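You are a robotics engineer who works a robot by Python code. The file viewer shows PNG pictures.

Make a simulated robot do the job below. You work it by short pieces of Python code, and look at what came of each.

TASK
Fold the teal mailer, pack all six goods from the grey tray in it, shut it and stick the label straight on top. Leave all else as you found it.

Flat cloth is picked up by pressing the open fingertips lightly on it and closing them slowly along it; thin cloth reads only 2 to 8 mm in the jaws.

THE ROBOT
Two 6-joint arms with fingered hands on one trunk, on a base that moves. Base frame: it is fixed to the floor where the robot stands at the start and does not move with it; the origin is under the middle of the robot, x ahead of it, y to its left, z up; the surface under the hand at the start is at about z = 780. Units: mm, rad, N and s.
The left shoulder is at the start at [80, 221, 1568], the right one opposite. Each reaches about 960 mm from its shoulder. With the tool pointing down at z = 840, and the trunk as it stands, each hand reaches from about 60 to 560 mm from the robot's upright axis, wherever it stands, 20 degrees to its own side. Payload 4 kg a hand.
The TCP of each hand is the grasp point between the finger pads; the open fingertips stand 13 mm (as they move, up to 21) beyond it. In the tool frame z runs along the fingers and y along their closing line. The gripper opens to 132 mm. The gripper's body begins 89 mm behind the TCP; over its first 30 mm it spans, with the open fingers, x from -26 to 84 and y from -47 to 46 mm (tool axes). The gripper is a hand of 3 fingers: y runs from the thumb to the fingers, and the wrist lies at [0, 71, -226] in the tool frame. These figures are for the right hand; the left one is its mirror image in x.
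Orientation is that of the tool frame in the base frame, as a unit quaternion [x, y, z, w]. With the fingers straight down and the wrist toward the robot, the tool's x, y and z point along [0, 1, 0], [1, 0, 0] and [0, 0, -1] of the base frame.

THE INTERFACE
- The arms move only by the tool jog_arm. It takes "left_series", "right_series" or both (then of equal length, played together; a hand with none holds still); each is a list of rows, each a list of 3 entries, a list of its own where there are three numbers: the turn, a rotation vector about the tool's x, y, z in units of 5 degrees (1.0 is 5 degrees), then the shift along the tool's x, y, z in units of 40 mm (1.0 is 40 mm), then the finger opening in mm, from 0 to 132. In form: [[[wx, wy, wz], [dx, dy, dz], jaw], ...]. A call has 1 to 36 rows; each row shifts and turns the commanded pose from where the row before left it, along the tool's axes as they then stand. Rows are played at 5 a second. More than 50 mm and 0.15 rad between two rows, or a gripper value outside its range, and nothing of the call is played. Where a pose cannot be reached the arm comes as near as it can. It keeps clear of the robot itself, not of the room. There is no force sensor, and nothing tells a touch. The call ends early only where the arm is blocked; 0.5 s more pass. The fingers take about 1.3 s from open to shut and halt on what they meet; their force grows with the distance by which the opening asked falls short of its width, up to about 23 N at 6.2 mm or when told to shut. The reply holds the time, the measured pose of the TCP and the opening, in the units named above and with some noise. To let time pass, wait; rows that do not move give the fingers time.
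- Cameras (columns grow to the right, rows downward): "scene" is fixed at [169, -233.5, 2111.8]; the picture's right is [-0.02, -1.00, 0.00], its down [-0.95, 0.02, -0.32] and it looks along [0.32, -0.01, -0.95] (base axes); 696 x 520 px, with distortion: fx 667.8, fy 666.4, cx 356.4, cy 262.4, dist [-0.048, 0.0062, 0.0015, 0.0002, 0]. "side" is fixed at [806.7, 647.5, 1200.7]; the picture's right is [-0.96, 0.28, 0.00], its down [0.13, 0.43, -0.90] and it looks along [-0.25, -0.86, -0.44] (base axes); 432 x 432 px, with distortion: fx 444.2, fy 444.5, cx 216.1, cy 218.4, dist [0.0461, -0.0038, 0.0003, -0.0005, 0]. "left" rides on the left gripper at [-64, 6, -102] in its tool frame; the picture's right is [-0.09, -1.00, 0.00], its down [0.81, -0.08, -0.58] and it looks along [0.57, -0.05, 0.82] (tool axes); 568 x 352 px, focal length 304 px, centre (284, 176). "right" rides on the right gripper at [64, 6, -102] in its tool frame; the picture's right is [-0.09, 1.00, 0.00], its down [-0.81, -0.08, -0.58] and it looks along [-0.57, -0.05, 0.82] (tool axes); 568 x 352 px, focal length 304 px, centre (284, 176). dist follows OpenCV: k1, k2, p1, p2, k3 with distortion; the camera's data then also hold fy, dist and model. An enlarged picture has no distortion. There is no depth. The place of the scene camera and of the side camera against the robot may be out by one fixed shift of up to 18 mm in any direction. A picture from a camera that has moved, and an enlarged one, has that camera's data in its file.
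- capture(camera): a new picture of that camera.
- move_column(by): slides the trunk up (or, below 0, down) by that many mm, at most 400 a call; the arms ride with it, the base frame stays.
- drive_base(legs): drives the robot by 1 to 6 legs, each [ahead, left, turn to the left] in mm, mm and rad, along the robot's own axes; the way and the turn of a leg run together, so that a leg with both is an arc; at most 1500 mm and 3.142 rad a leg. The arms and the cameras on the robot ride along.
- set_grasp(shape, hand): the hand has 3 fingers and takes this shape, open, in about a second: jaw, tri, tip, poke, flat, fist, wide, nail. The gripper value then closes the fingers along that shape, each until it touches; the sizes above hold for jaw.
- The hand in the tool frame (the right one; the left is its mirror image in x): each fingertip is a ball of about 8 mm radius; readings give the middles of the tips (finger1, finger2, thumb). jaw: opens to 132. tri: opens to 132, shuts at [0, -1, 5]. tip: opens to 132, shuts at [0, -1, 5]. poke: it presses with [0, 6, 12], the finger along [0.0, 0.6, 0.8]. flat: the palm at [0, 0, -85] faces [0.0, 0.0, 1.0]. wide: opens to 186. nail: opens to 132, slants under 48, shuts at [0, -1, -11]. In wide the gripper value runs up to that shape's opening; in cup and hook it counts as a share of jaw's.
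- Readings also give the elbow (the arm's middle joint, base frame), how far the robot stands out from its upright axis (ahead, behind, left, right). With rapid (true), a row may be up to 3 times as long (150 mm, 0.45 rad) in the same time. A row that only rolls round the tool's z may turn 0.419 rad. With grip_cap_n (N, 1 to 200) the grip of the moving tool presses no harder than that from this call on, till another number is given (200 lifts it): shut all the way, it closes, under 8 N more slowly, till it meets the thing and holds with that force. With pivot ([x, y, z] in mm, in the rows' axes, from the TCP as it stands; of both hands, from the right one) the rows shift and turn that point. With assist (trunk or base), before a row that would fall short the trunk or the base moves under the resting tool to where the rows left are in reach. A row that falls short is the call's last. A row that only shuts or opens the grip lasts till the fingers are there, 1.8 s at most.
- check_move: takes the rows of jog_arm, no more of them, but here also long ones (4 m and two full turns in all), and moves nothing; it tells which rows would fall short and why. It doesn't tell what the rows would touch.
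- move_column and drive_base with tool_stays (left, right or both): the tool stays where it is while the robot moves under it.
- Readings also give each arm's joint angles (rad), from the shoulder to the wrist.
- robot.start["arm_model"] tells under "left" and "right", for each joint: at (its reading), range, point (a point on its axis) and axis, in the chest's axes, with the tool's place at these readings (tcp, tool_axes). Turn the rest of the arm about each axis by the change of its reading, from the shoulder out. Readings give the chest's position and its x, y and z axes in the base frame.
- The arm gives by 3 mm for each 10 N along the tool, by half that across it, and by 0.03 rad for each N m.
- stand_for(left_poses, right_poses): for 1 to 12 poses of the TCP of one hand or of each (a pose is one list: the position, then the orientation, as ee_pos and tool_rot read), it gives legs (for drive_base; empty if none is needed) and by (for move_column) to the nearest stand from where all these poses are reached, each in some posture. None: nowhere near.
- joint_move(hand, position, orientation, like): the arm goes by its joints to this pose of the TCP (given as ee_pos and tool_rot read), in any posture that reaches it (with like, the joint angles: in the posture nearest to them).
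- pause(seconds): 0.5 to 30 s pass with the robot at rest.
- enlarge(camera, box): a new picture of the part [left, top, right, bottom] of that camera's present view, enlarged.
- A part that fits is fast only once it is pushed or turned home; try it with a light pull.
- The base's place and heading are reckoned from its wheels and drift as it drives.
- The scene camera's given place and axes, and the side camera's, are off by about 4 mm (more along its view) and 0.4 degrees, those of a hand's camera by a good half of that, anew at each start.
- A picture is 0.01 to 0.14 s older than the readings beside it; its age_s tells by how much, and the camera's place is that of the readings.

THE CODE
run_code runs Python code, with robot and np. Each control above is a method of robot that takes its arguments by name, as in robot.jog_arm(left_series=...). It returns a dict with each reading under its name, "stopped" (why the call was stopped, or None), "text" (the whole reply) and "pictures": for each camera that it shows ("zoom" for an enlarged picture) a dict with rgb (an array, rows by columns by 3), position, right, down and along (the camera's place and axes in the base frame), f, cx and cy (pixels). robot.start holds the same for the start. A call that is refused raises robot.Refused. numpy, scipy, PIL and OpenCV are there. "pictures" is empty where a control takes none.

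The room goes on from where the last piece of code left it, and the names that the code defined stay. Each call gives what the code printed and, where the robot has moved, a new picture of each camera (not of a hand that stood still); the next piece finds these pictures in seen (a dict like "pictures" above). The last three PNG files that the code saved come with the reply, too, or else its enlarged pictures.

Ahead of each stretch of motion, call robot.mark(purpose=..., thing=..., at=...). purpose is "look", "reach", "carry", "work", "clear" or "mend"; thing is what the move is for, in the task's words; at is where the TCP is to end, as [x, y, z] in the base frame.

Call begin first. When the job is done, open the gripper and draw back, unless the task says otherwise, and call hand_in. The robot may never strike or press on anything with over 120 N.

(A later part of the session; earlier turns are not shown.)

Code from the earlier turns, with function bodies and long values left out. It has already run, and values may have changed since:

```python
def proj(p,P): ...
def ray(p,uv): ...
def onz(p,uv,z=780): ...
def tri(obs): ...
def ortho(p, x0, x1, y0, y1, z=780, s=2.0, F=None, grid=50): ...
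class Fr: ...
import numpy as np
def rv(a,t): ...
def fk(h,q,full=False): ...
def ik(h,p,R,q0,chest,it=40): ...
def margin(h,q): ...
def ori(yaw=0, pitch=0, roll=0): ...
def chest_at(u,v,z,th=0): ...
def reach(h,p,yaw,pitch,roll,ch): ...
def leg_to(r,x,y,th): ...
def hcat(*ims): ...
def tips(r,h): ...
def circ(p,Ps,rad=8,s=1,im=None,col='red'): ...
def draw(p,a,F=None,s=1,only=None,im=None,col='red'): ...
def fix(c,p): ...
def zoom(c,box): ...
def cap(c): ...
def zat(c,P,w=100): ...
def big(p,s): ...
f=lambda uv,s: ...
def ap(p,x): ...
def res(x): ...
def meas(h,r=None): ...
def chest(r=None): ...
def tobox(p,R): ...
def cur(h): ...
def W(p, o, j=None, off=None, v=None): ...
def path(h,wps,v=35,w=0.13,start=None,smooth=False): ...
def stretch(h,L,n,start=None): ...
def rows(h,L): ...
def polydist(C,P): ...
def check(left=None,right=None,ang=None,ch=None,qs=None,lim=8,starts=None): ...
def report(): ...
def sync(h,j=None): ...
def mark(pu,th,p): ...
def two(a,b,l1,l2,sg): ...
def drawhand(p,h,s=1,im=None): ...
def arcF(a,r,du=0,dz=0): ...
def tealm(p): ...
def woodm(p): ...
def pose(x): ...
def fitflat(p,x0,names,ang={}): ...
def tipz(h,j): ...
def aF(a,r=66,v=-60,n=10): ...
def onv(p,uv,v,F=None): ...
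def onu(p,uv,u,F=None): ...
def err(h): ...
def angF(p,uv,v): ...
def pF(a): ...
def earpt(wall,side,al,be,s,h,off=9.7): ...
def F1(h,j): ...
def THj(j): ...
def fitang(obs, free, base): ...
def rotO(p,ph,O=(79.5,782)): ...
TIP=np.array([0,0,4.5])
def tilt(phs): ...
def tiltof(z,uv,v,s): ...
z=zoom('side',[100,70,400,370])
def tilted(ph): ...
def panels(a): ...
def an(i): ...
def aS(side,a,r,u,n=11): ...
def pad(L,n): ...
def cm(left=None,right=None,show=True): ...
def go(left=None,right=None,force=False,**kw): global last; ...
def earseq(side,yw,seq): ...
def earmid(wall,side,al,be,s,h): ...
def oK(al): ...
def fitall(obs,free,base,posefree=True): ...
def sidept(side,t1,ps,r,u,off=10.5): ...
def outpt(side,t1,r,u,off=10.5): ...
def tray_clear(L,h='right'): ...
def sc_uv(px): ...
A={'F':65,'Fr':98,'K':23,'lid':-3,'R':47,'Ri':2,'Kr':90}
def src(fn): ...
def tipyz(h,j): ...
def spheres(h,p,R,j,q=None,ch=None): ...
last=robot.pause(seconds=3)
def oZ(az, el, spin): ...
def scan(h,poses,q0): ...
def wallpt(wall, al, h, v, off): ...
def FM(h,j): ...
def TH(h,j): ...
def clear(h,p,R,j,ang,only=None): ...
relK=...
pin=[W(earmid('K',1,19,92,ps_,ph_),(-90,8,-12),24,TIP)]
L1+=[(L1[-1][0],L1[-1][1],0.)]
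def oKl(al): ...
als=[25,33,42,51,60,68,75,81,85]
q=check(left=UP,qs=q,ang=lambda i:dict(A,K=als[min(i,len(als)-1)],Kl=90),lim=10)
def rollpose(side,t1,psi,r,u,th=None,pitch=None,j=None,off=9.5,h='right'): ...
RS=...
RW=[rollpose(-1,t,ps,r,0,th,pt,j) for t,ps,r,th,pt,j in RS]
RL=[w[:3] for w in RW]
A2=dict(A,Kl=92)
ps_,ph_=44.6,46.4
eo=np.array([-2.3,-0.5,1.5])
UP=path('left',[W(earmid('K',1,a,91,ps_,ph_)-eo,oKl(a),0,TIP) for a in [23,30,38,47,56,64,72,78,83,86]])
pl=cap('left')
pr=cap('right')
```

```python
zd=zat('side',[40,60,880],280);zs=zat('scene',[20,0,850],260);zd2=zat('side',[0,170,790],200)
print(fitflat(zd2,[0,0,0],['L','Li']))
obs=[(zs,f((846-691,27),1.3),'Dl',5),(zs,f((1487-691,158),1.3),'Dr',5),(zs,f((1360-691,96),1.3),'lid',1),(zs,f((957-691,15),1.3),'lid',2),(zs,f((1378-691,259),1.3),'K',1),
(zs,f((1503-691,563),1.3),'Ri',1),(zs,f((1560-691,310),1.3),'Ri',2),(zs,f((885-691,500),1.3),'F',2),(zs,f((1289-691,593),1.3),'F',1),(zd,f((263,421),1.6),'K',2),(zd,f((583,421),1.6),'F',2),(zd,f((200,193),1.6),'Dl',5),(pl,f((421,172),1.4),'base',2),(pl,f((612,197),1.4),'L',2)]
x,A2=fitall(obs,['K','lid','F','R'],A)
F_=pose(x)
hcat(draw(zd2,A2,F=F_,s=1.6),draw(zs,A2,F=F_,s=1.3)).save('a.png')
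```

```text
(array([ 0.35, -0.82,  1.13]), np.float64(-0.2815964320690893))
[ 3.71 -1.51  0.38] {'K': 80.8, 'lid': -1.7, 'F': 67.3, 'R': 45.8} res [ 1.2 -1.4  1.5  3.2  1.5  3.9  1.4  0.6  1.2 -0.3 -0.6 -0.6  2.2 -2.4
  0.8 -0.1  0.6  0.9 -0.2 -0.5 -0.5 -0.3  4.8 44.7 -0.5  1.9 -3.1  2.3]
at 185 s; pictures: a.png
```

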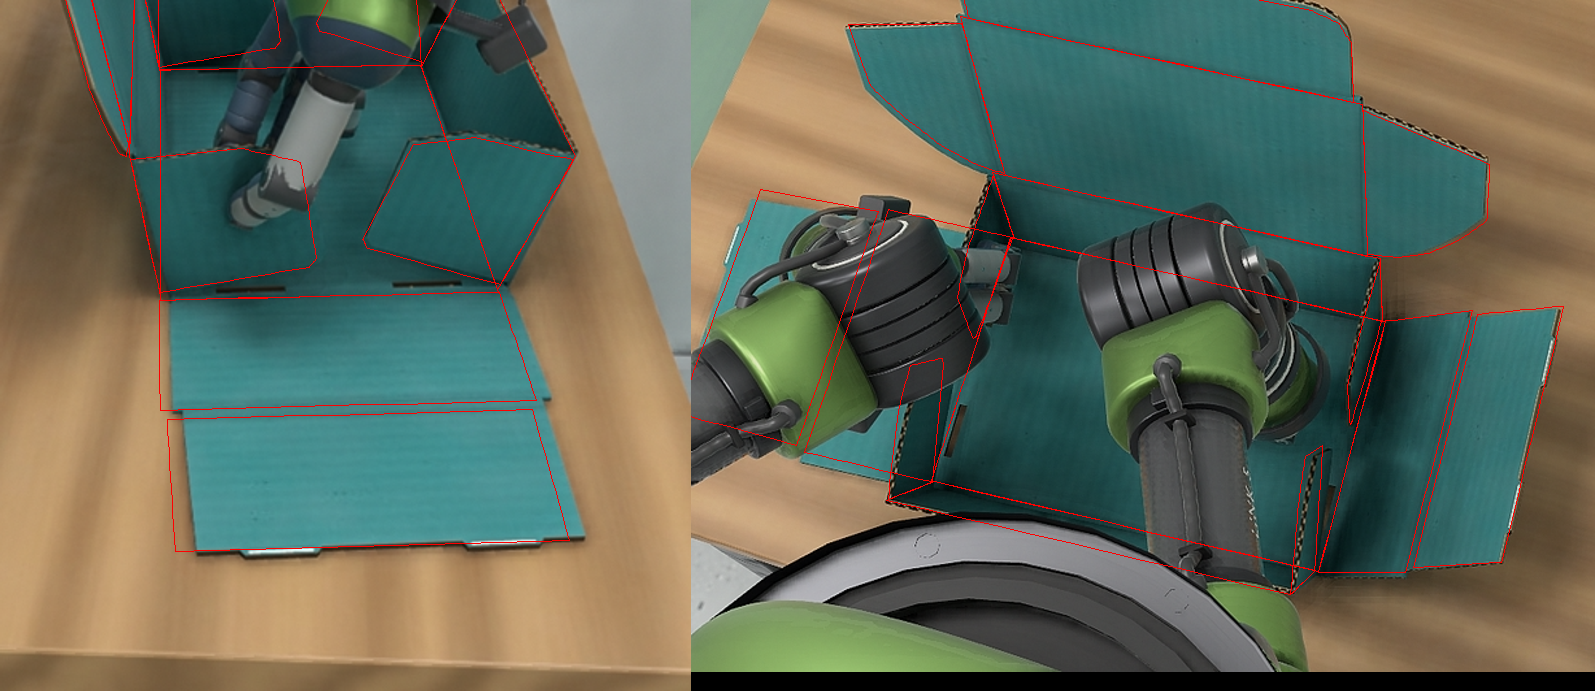

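```python
B=pose([0.35,-0.8,1.1])
obs.pop(11)
x,A=fitall(obs,['K','lid','F','R'],A,posefree=False)
p,R,j=cur('left')
L1=path('left',[W(p+[-4,0,-6],(-90,7,25),0)],v=4)
mark('work','back wall of the teal mailer',L1[-1][0])
go(left=L1,grip_cap_n=200)
zd=zat('side',[40,60,880],280);zs=zat('scene',[20,0,850],260);zd2=zat('side',[0,170,790],200)
x,_=fitflat(zd2,[0,0,0],['L','Li']);print(x)
A2=dict(A,K=86)
hcat(draw(zd,A2,F=pose(x),s=1.6),draw(zs,A2,F=pose(x),s=1.3)).save('a.png')
```

```text
[ 0. -0. -0.] {'K': 78.5, 'lid': -0.4, 'F': 70.0, 'R': 45.5} res [-0.9 -0.9  0.2 -0.4  0.1  0.7 -0.3 -0.  -0.3 -1.6  0.   0.1  1.  -2.1
  0.6  1.   1.5 -0.8  1.6  0.9  0.8 -1.8  1.6 -1.2  1.4 -1.2]
left p [ 37.2 116.6 834.6] err [ 0.4 -1.2  6.6] rot err [-0.2 -1.  -0.2] w 1.2 tips [[27.7, 109.2, 825.9], [49.2, 110.6, 837.1], [38.7, 123.1, 831.4]]
right p [ -5.3 -23.2 804.1] err [-1.7  1.8  7. ] rot err [0.  0.1 0.1] w 16.3 tips [[-17.5, -7.0, 805.4], [6.5, -7.9, 805.7], [-5.8, -37.4, 793.3]]
t 185.4 stopped None chest z 1567.4
[ 0.05 -0.09  0.05]
at 185 s; pictures: scene, left, side, a.png
```

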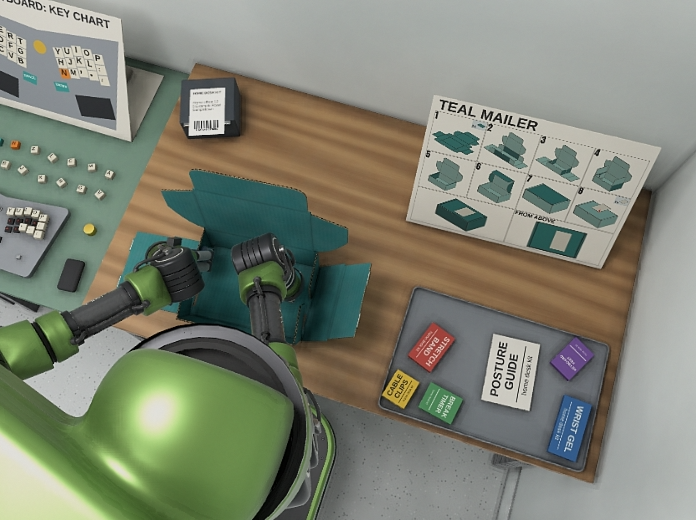

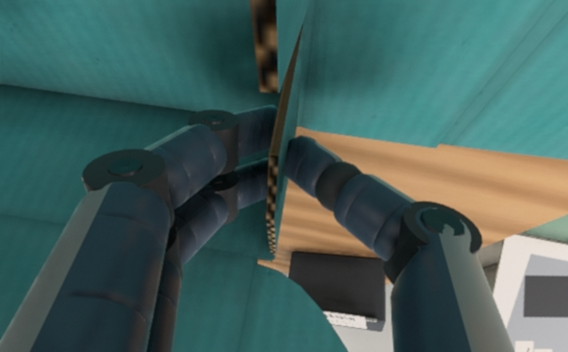

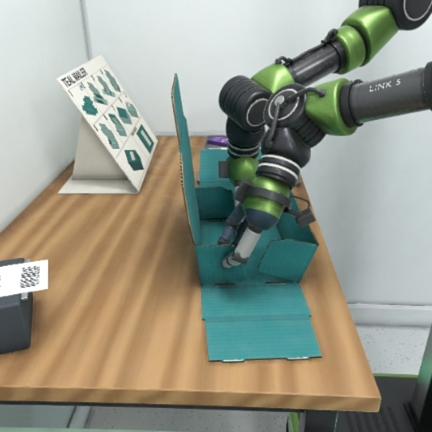

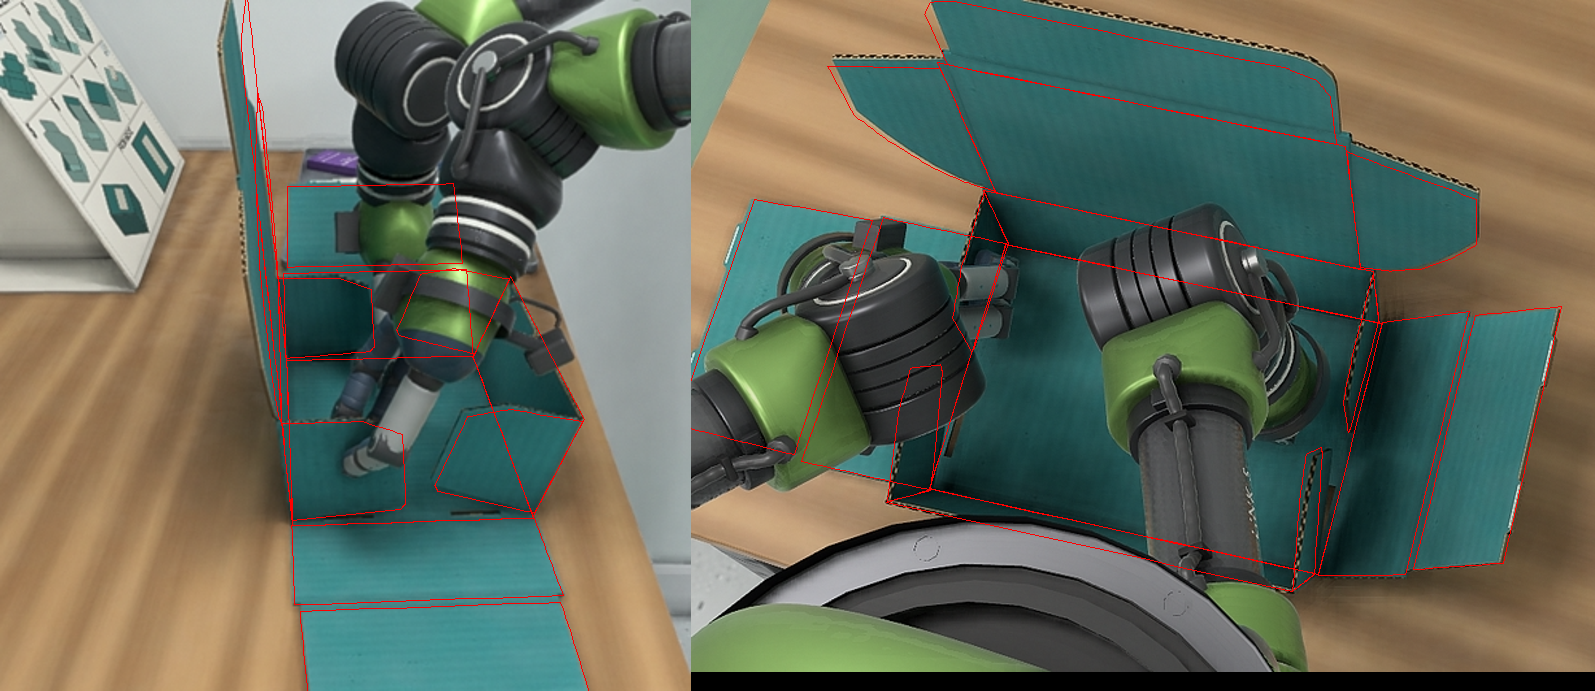

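```python
A.update(K=84,Kl=90)
wp=[W([-3,-36,850],(90,29,0),20),W([-2,-75,892],(90,35,0),24),W([-2,-150,925],(90,45,0),28),W([0,-235,945],(90,58,0),34),W([0,-274,915],(90,66,0),40),W([0,-272,872],(90,68,0),44),W([0,-258,855],(90,68,0),44)]
L1=path('right',wp,v=42)
check(right=L1,ang=A,lim=15);tray_clear(L1)
mark('reach','right side flap of the teal mailer',L1[-1][0])
go(right=L1)
zd=zat('side',[40,60,880],280);zs=zat('scene',[20,0,850],260);zd2=zat('side',[0,170,790],200);pr=cap('right')
x,_=fitflat(zd2,[0,0,0],['L','Li']);print(x)
hcat(draw(zd,A,F=pose(x),s=1.6),draw(zs,A,F=pose(x),s=1.3)).save('a.png');draw(pr,A,F=pose(x),s=1.6).save('b.png')
```

```text
rows 14 margins {'left': (np.float64(0.63), 'j6', 0), 'right': (np.float64(0.36), 'j6', 8)} max dq {'left': np.float64(0.03), 'right': np.float64(0.19)}
   right/thd/Fr (9.6, 0); right/thp/Fr (12.8, 0); right/thp/Kr (14.3, 0); hands ((43.2), 'wrist', 'wrist', 0); right/thd/Kr (14.4, 1); right/thd/Ri (7.8, 6); right/thtip/Ri (11.9, 7); right/f1tip/Ri (11.2, 13); right/f1d/Ri (11.1, 13); right/f2tip/Ri (11.2, 13); right/f2d/Ri (11.1, 13)
lowest over tray 808.2
left p [ 36.9 116.1 834.1] err [ 0.1 -1.7  6.1] rot err [-0.1 -0.7 -0. ] w 1.6 tips [[27.4, 108.6, 825.4], [48.9, 110.0, 836.5], [38.4, 122.6, 830.9]]
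right p [  -1.1 -257.6  855.3] err [-1.1  0.4  0.3] rot err [0.2 0.2 0.4] w 43.2 tips [[-12.9, -242.5, 881.5], [10.9, -241.7, 881.2], [-0.5, -265.3, 825.3]]
t 188.7 stopped None chest z 1567.7
[ 0.03 -0.06  0.05]
at 189 s; pictures: scene, right, side, a.png, b.png
```

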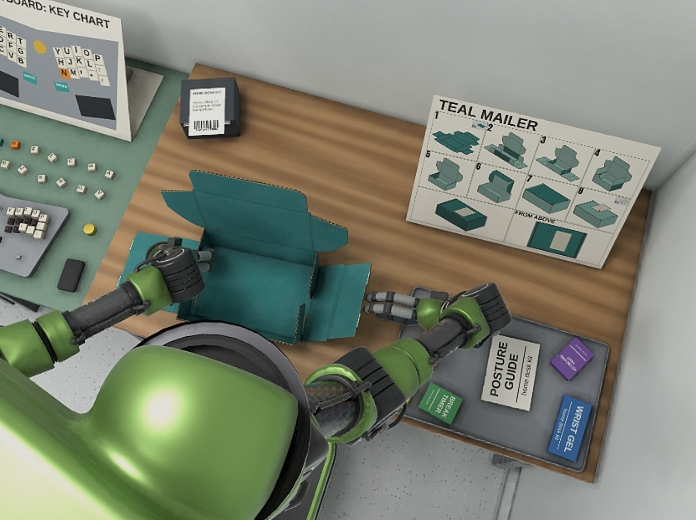

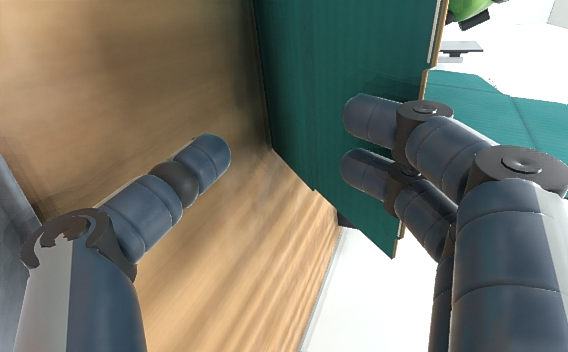

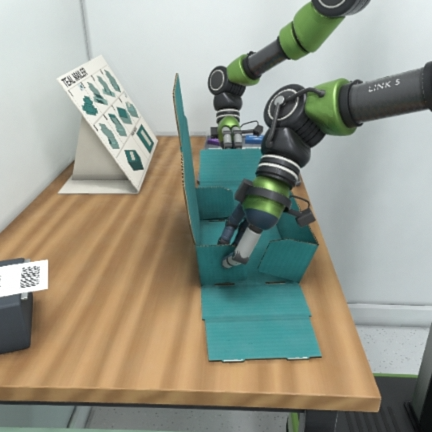

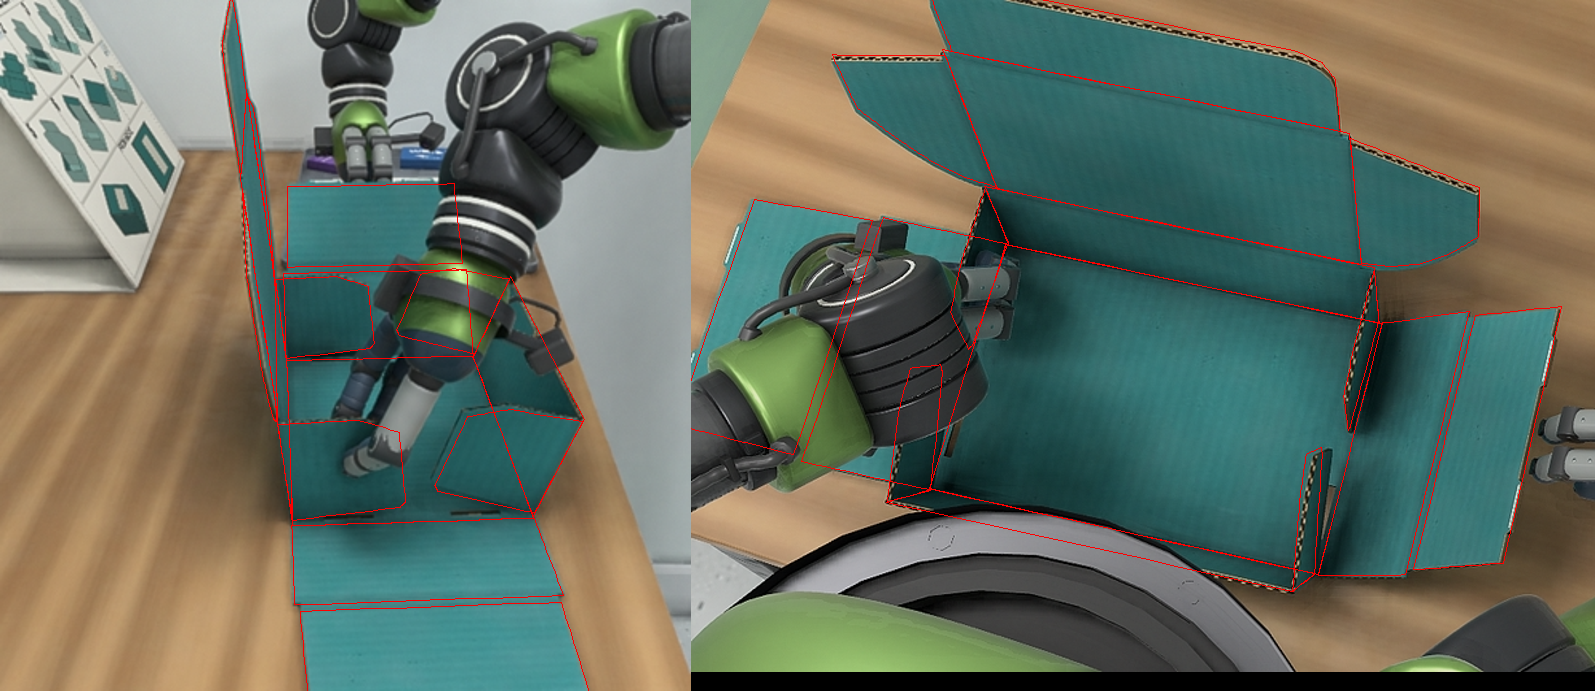

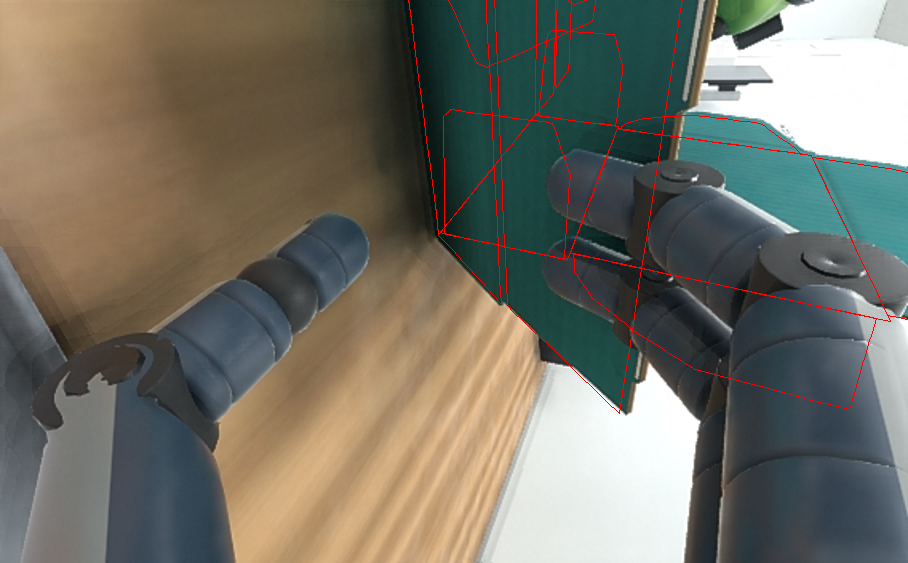

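```python
RS=[(47,2,62,None,68,44),(55,4,63,None,68,50),(63,5,63,None,68,56),(71,6,63,None,67,62),(79,8,63,None,66,70),(86,11,63,None,66,78),(90,20,62,None,64,88),(90,34,60,(42,28),None,None),(90,48,59,(43,20),None,None),(90,62,58,(44,14),None,None)]
RW=[rollpose(-1,t,ps,r,0,th,pt,j) for t,ps,r,th,pt,j in RS]
L1=path('right',RW)
p,R,j=cur('left');LL=path('left',[W(p+[-1,0,-2],R,0)],v=1.2)
check(left=LL,right=L1,lim=10);tray_clear(L1)
mark('work','right side wall of the teal mailer',L1[-1][0])
go(left=LL,right=L1)
def look(A,r=True,l=False,zp=[0,-60,850]):
    global zd,zs,zd2,pr,pl
    zd=zat('side',zp,200);zs=zat('scene',[20,0,850],260)
    hcat(draw(zd,A,s=1.6),draw(zs,A,s=1.3)).save('a.png');ims=[]
    if l: pl=cap('left');ims.append(draw(pl,A,s=1.4))
    if r: pr=cap('right');ims.append(draw(pr,A,s=1.4))
    if ims: hcat(*ims).save('b.png')
A.update(R=90,Ri=62,K=86);look(A)
```

```text
rows 10 margins {'left': (np.float64(0.63), 'j6', 0), 'right': (np.float64(0.53), 'j6', 3)} max dq {'left': np.float64(0.03), 'right': np.float64(0.13)}
   hands ((138.2), 'wrist', 'f1d', 9)
lowest over tray 812.4
left p [ 36.5 116.1 832.3] err [ 0.7 -1.7  6.3] rot err [-0.1 -0.7 -0. ] w 1.9 tips [[27.1, 108.4, 824.8], [48.5, 110.0, 834.7], [38.0, 122.6, 829.1]]
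right p [  -1.1 -106.2  869.8] err [-1.1 -1.1  2.1] rot err [0.1 0.1 0.1] w 81.3 tips [[-13.1, -71.5, 903.2], [10.9, -71.7, 903.1], [-1.2, -134.9, 829.7]]
t 191.2 stopped None chest z 1566.5
at 191 s; pictures: scene, right, side, a.png, b.png
```

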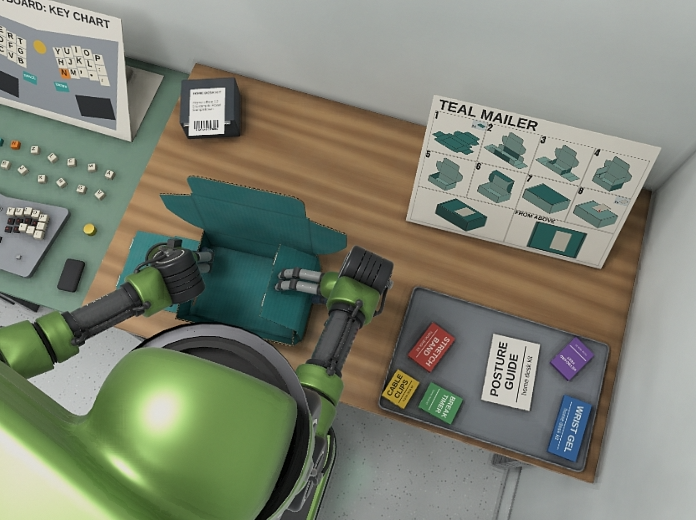

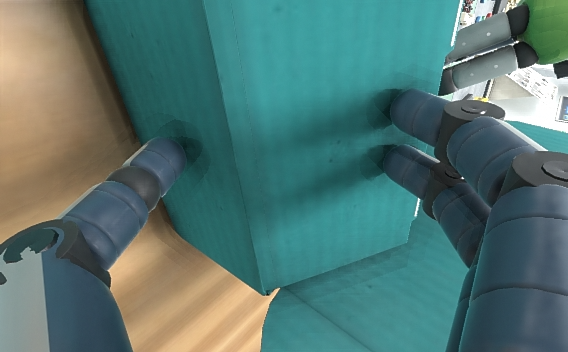

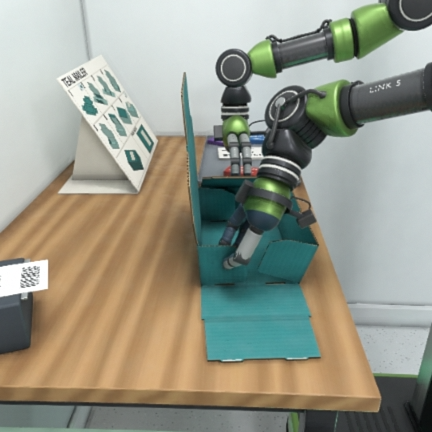

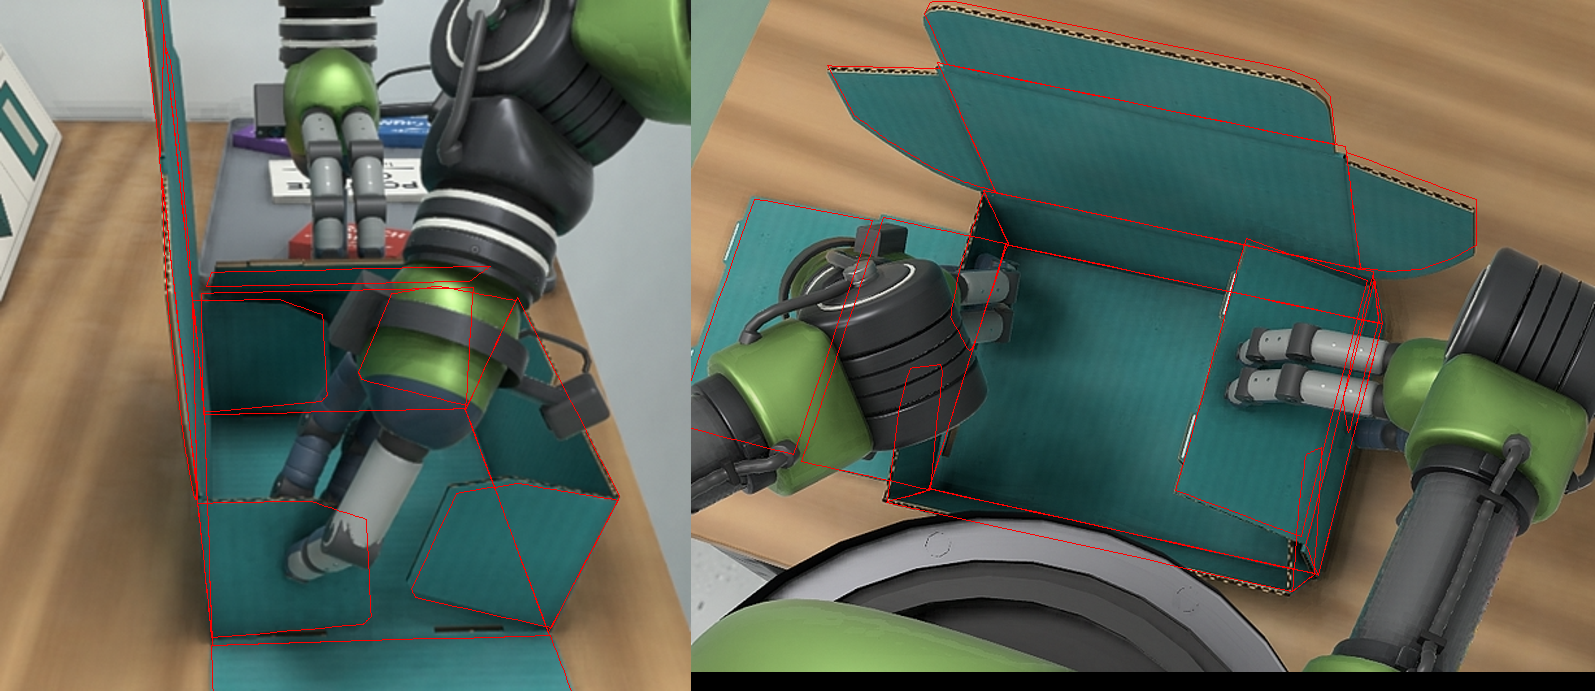

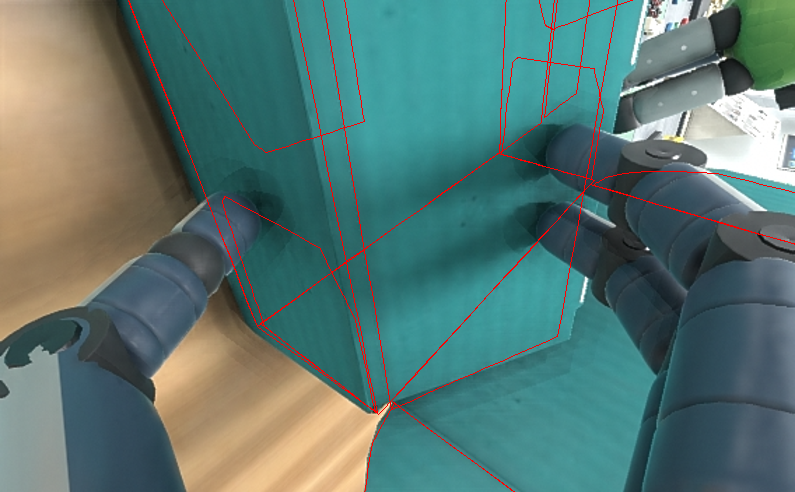

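```python
RS=[(90,76,57,(45,11.5),None,None),(90,90,57,(45,10.5),None,None),(90,103,56,(45,10),None,None),(90,116,56,(44,10),None,None),(90,128,55,(41,10),None,None),(90,139,55,(38,9.5),None,None),(90,149,55,(34,9.5),None,None)]
RW=[rollpose(-1,t,ps,r,0,th,pt,j) for t,ps,r,th,pt,j in RS]
L1=path('right',RW)
check(right=L1,lim=10)
mark('work','right side wall of the teal mailer',L1[-1][0])
go(right=L1)
A.update(R=90,Ri=149,K=87,F=84,Fr=92);look(A)
```

```text
rows 11 margins {'left': (np.float64(0.63), 'j6', 0), 'right': (np.float64(0.46), 'j6', 10)} max dq {'left': np.float64(0.03), 'right': np.float64(0.08)}
   hands ((32.0), 'wrist', 'wrist', 10)
STOPPED t: 193.8
left_ee_pos: [626.1, 86.9, 833.8]
left_tool_rot: [0.964, -0.122, 0.221, 0.086]
left_width: 1.2
left_shape: wide
left_fingertips: [[-11.9, 6.3, 3.8], [11.3, 6.2, 5.5], [-0.1, -7.7, 2.8]]
left_joint angles: [-0.62, -0.197, 0.0, 1.428, -0.731, -1.386, -0.52]
left_elbow: [332.9, 316.7, 1193.2]
right_ee_pos: [544.8, -113.1, 863.5]
right_tool_rot: [0.1, 0.978, 0.183, 0.023]
right_width: 55.0
right_shape: jaw
right_fingertips: [[12.7, 38.8, 5.1], [-12.1, 38.9, 4.7], [-0.3, -31.0, 2.0]]
right_joint angles: [-0.326, -0.126, 0.0, 1.541, -0.323, -1.487, -1.312]
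right_elbow: [207.2, -131.5, 1189.5]
right joints allow a turn about the tool's z of: [4.538, -1.396]
trunk travel left (down, up): [-821.0, 19.0]
robot x, y, heading: [208.1, 101.5, -0.315]
stands out: [439.0, 290.0, 321.0, 311.0]
chest position: [207.7, 102.4, 1566.3]
chest axes: [[0.9509, -0.3093, 0.0], [0.3093, 0.9509, -0.0002], [0.0001, 0.0001, 1.0]]
stopped in row 11 (right hand): the arm was blocked; the commanded pose is now the measured one
left p [ 37.3 117.3 833.8] err [ 1.5 -0.5  7.8] rot err [-0.2 -1.5  0.2] w 1.2 tips [[28.0, 110.5, 825.8], [49.6, 110.5, 834.7], [38.9, 124.6, 830.4]]
right p [  3.2 -95.9 863.5] err [ 3.2  7.2 40. ] rot err [15.9 -0.3  1.3] w 55.0 tips [[-10.4, -58.2, 872.7], [14.4, -57.7, 873.3], [4.3, -124.0, 850.4]]
t 193.8 stopped stopped in row 11 (right hand): the arm was blocked; the commanded pose is now the measured one chest z 1566.3
Traceback (most recent call last):
  File "code98", line 6, in <module>
    go(right=L1)
    ~~^^^^^^^^^^
Exception: stopped
at 194 s; pictures: scene, right, side
```

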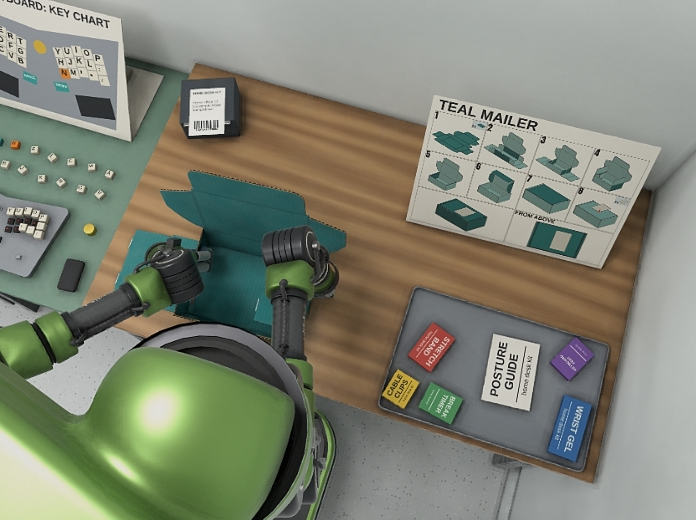

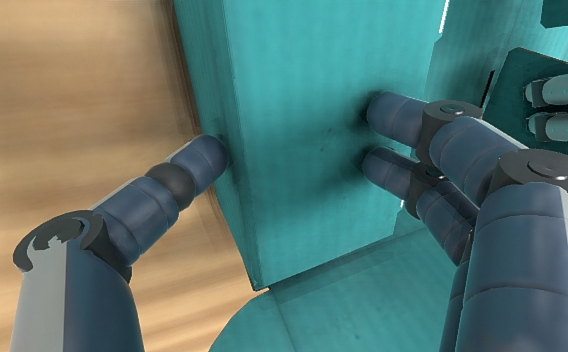

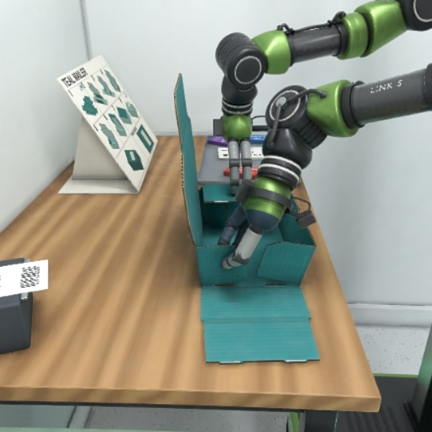

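```python
sync('right',55)
zd2=zat('side',[0,170,790],200);x,_=fitflat(zd2,[0,0,0],['L','Li']);print(x)
A.update(R=94,Ri=88,K=86,F=80,Fr=95)
zd=zat('side',[0,-110,850],110);zs=zat('scene',[-10,-90,850],150);pr=cap('right');pl=cap('left')
hcat(big(zd,1.7),big(zs,1.25)).save('a.png')
hcat(draw(zd,A,F=pose(x),s=1.7),draw(zs,A,F=pose(x),s=1.25)).save('b.png')
z1=zoom('right',[200,170,480,344]);z2=zoom('right',[330,0,568,148])
hcat(big(z1,1.4),big(z2,1.4)).save('c.png')
```

```text
[-2.06  3.52 -1.14]
at 194 s; pictures: a.png, b.png, c.png
```

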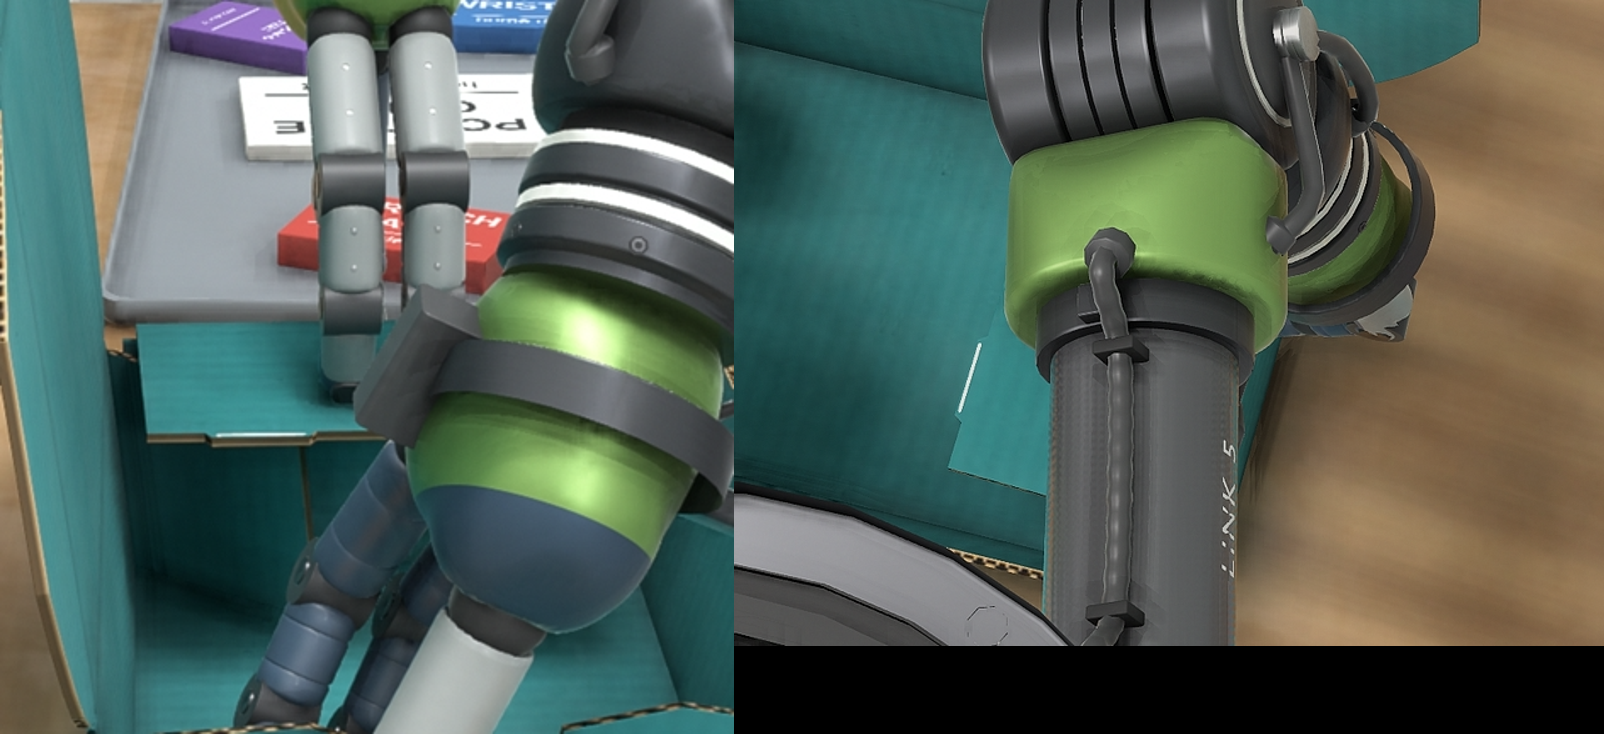

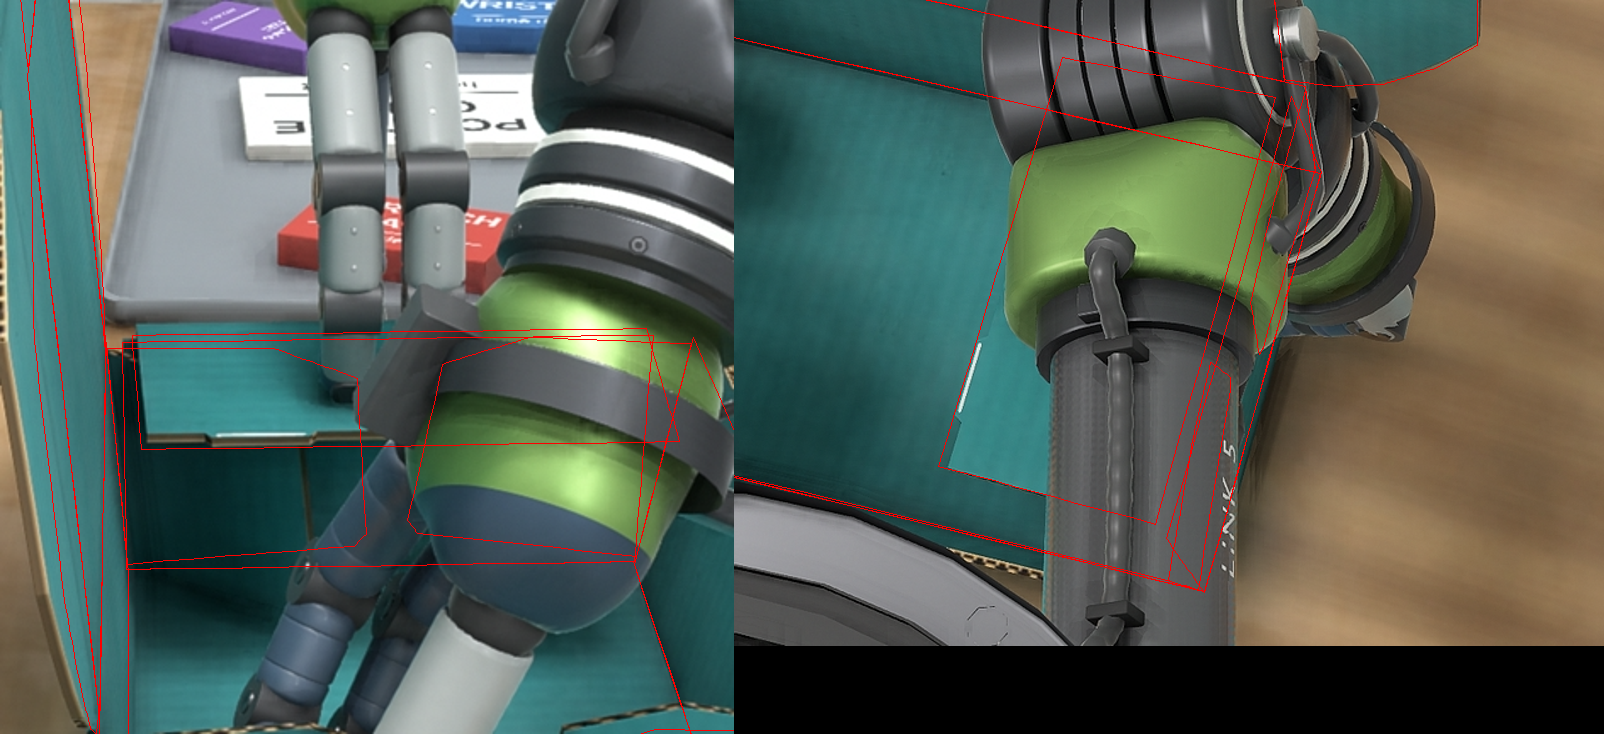

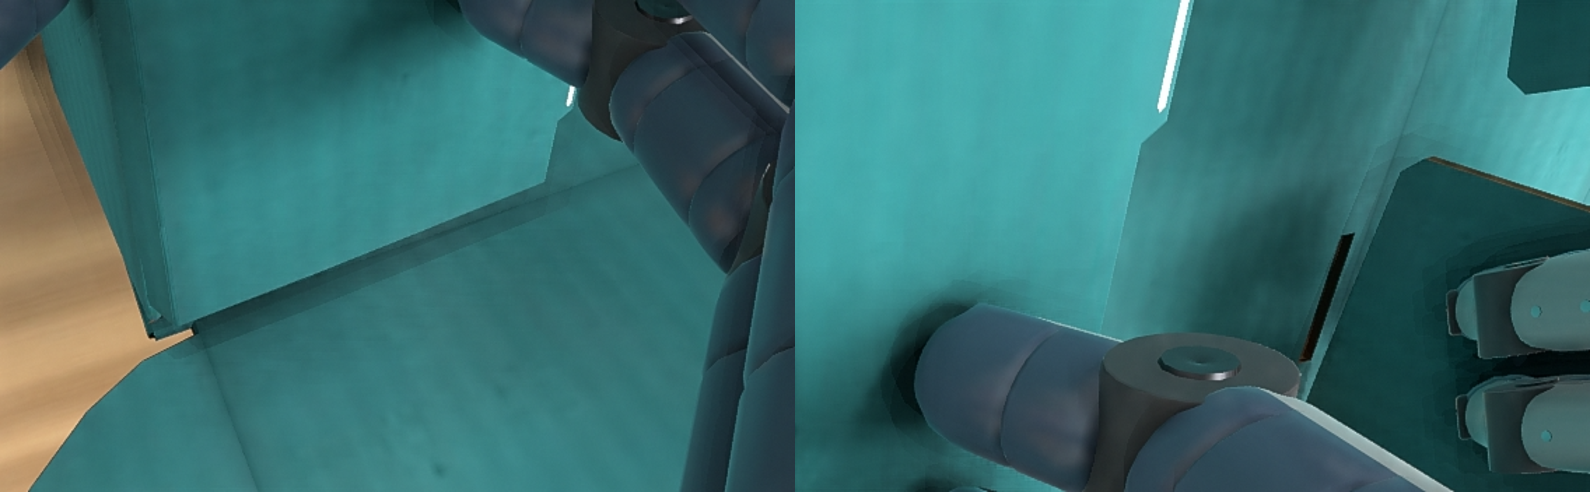

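```python
B=pose(x)
zd=zat('side',[-40,60,830],130);zs=zat('scene',[-60,20,840],170);zd3=zat('side',[-50,-100,830],72)
hcat(big(zd,1.6),big(zd3,1.6)).save('a.png')
hcat(draw(zd,A,s=1.6),draw(zs,A,s=1.3)).save('b.png')
for k in (110,120,130,140):
    P=panels(dict(A,Kr=k,K=85))['Kr'];z=zat('side',[0,-110,850],110) if k==110 else z
    print(k,((proj(z,B(P[[0,2,3]]))+.5)*1.7).round(0).tolist())
report()
```

```text
110 [[107.0, 557.0], [336.0, 562.0], [324.0, 403.0]]
120 [[107.0, 557.0], [321.0, 582.0], [308.0, 422.0]]
130 [[107.0, 557.0], [298.0, 601.0], [284.0, 439.0]]
140 [[107.0, 557.0], [269.0, 618.0], [254.0, 456.0]]
left p [ 37.1 114.5 833.8] err [ 1.5 -0.5  7.8] rot err [-0.1 -1.5  0.2] w 1.2 tips [[28.0, 107.6, 825.8], [49.5, 108.0, 834.7], [38.5, 121.9, 830.4]]
right p [  7.3 -99.3 863.5] err [0. 0. 0.] rot err [0. 0. 0.] w 55.0 tips [[-7.1, -61.8, 872.7], [17.7, -60.9, 873.3], [8.9, -127.4, 850.4]]
t 193.8 stopped stopped in row 11 (right hand): the arm was blocked; the commanded pose is now the measured one chest z 1566.3
at 194 s; pictures: a.png, b.png
```

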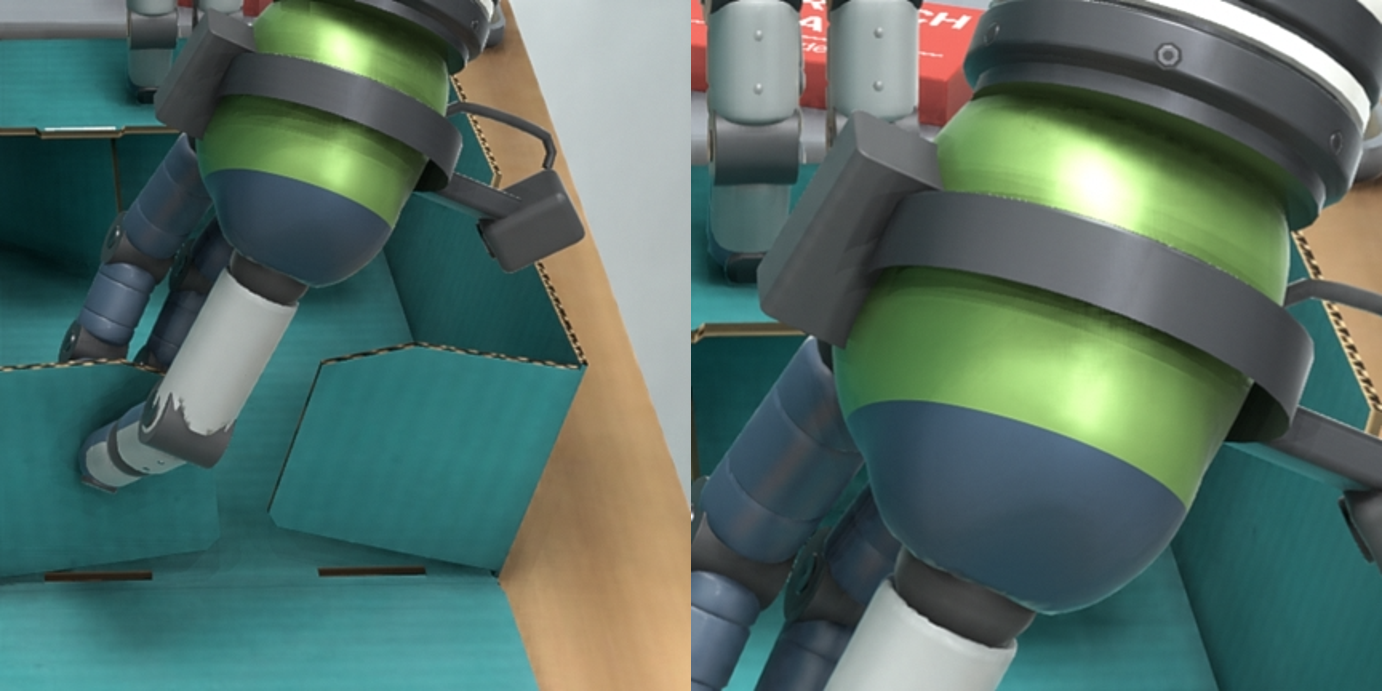

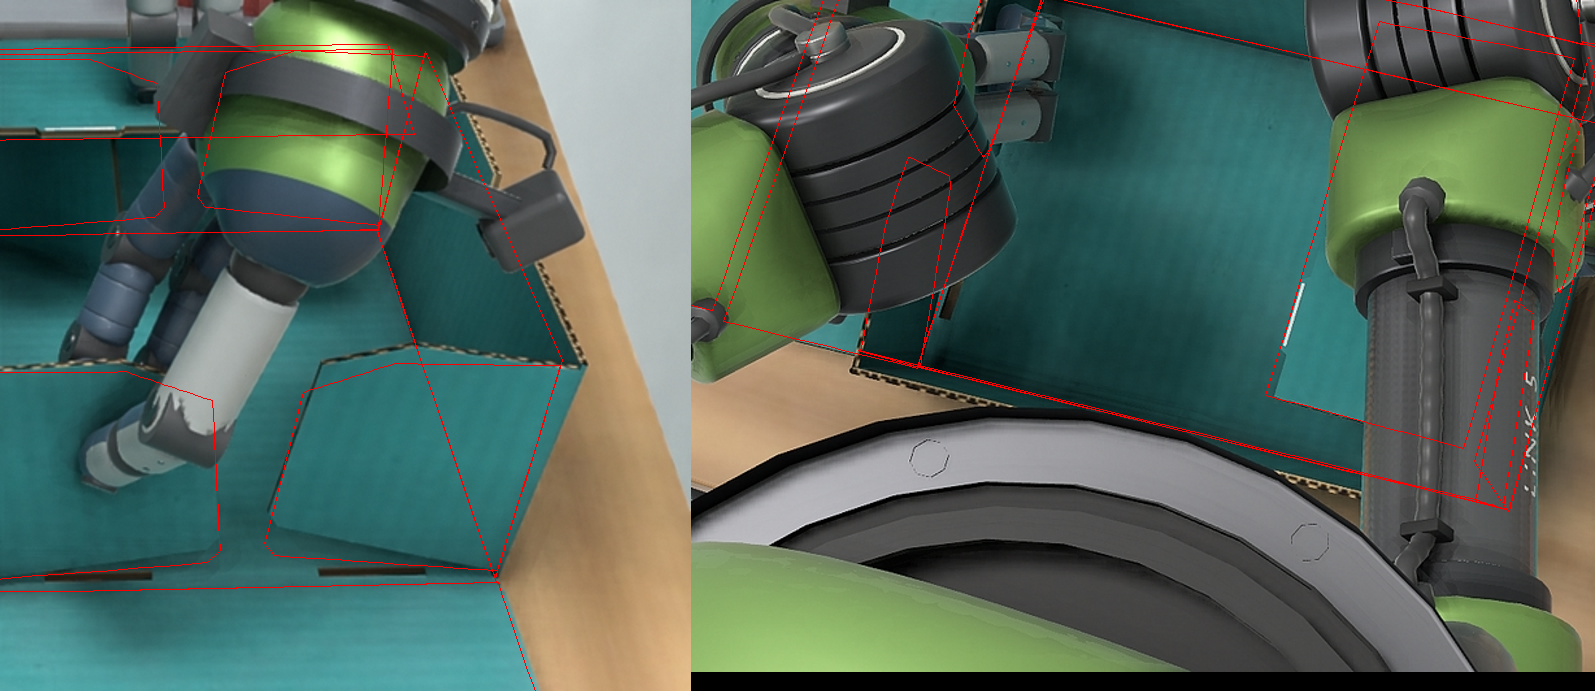

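```python
RS=[(89,84,57,(56,14),None,None),(88.5,73,57,(50,16),None,None),(88,62,58,(45,19),None,None)]
RW=[rollpose(-1,t,ps,r,3,th,pt,j) for t,ps,r,th,pt,j in RS]
L1=path('right',RW)
for p,R,j in L1: print((p+R@FM('right',j)).round(1),(p+R@TH('right',j)).round(1),round(j))
mark('mend','right side wall of the teal mailer',L1[-1][0])
go(right=L1)
zd2=zat('side',[0,170,790],200);x,_=fitflat(zd2,[0,0,0],['L','Li']);print(x);B=pose(x)
A.update(R=88,Ri=62,K=86,F=72,Fr=98,Kr=92)
zd=zat('side',[0,-110,850],110);zs=zat('scene',[-10,-90,850],150);pr=cap('right')
hcat(big(zd,1.7),big(zs,1.25)).save('a.png')
hcat(draw(zd,A,s=1.7),draw(zs,A,s=1.25)).save('b.png')
```

```text
[  4.3 -62.7 876.8] [   5.9 -133.5  842.3] 62
[  3.  -61.5 882.4] [   3.  -134.7  838.2] 69
[  3.  -64.1 887.9] [   3.  -136.2  835.1] 72
[  3.  -67.1 893.5] [   3.  -137.1  831.9] 76
[  3.  -70.3 898.7] [   3.  -139.   829.3] 81
[  3.  -73.9 903.9] [   3.  -140.4  826.6] 85
left p [ 37.6 113.3 834.4] err [ 2.  -1.7  8.4] rot err [-0.1 -1.4  0.4] w 1.2 tips [[28.5, 106.3, 826.4], [50.0, 106.8, 835.2], [39.0, 120.7, 831.0]]
right p [   3.2 -109.4  867.2] err [ 0.2  1.1 -1.5] rot err [-2.   0.1 -0.6] w 84.3 tips [[-8.1, -71.6, 901.6], [15.9, -71.4, 901.8], [2.7, -141.0, 826.7]]
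t 195.9 stopped None chest z 1568.4
[0.12 0.11 0.02]
at 196 s; pictures: scene, right, side, a.png, b.png
```

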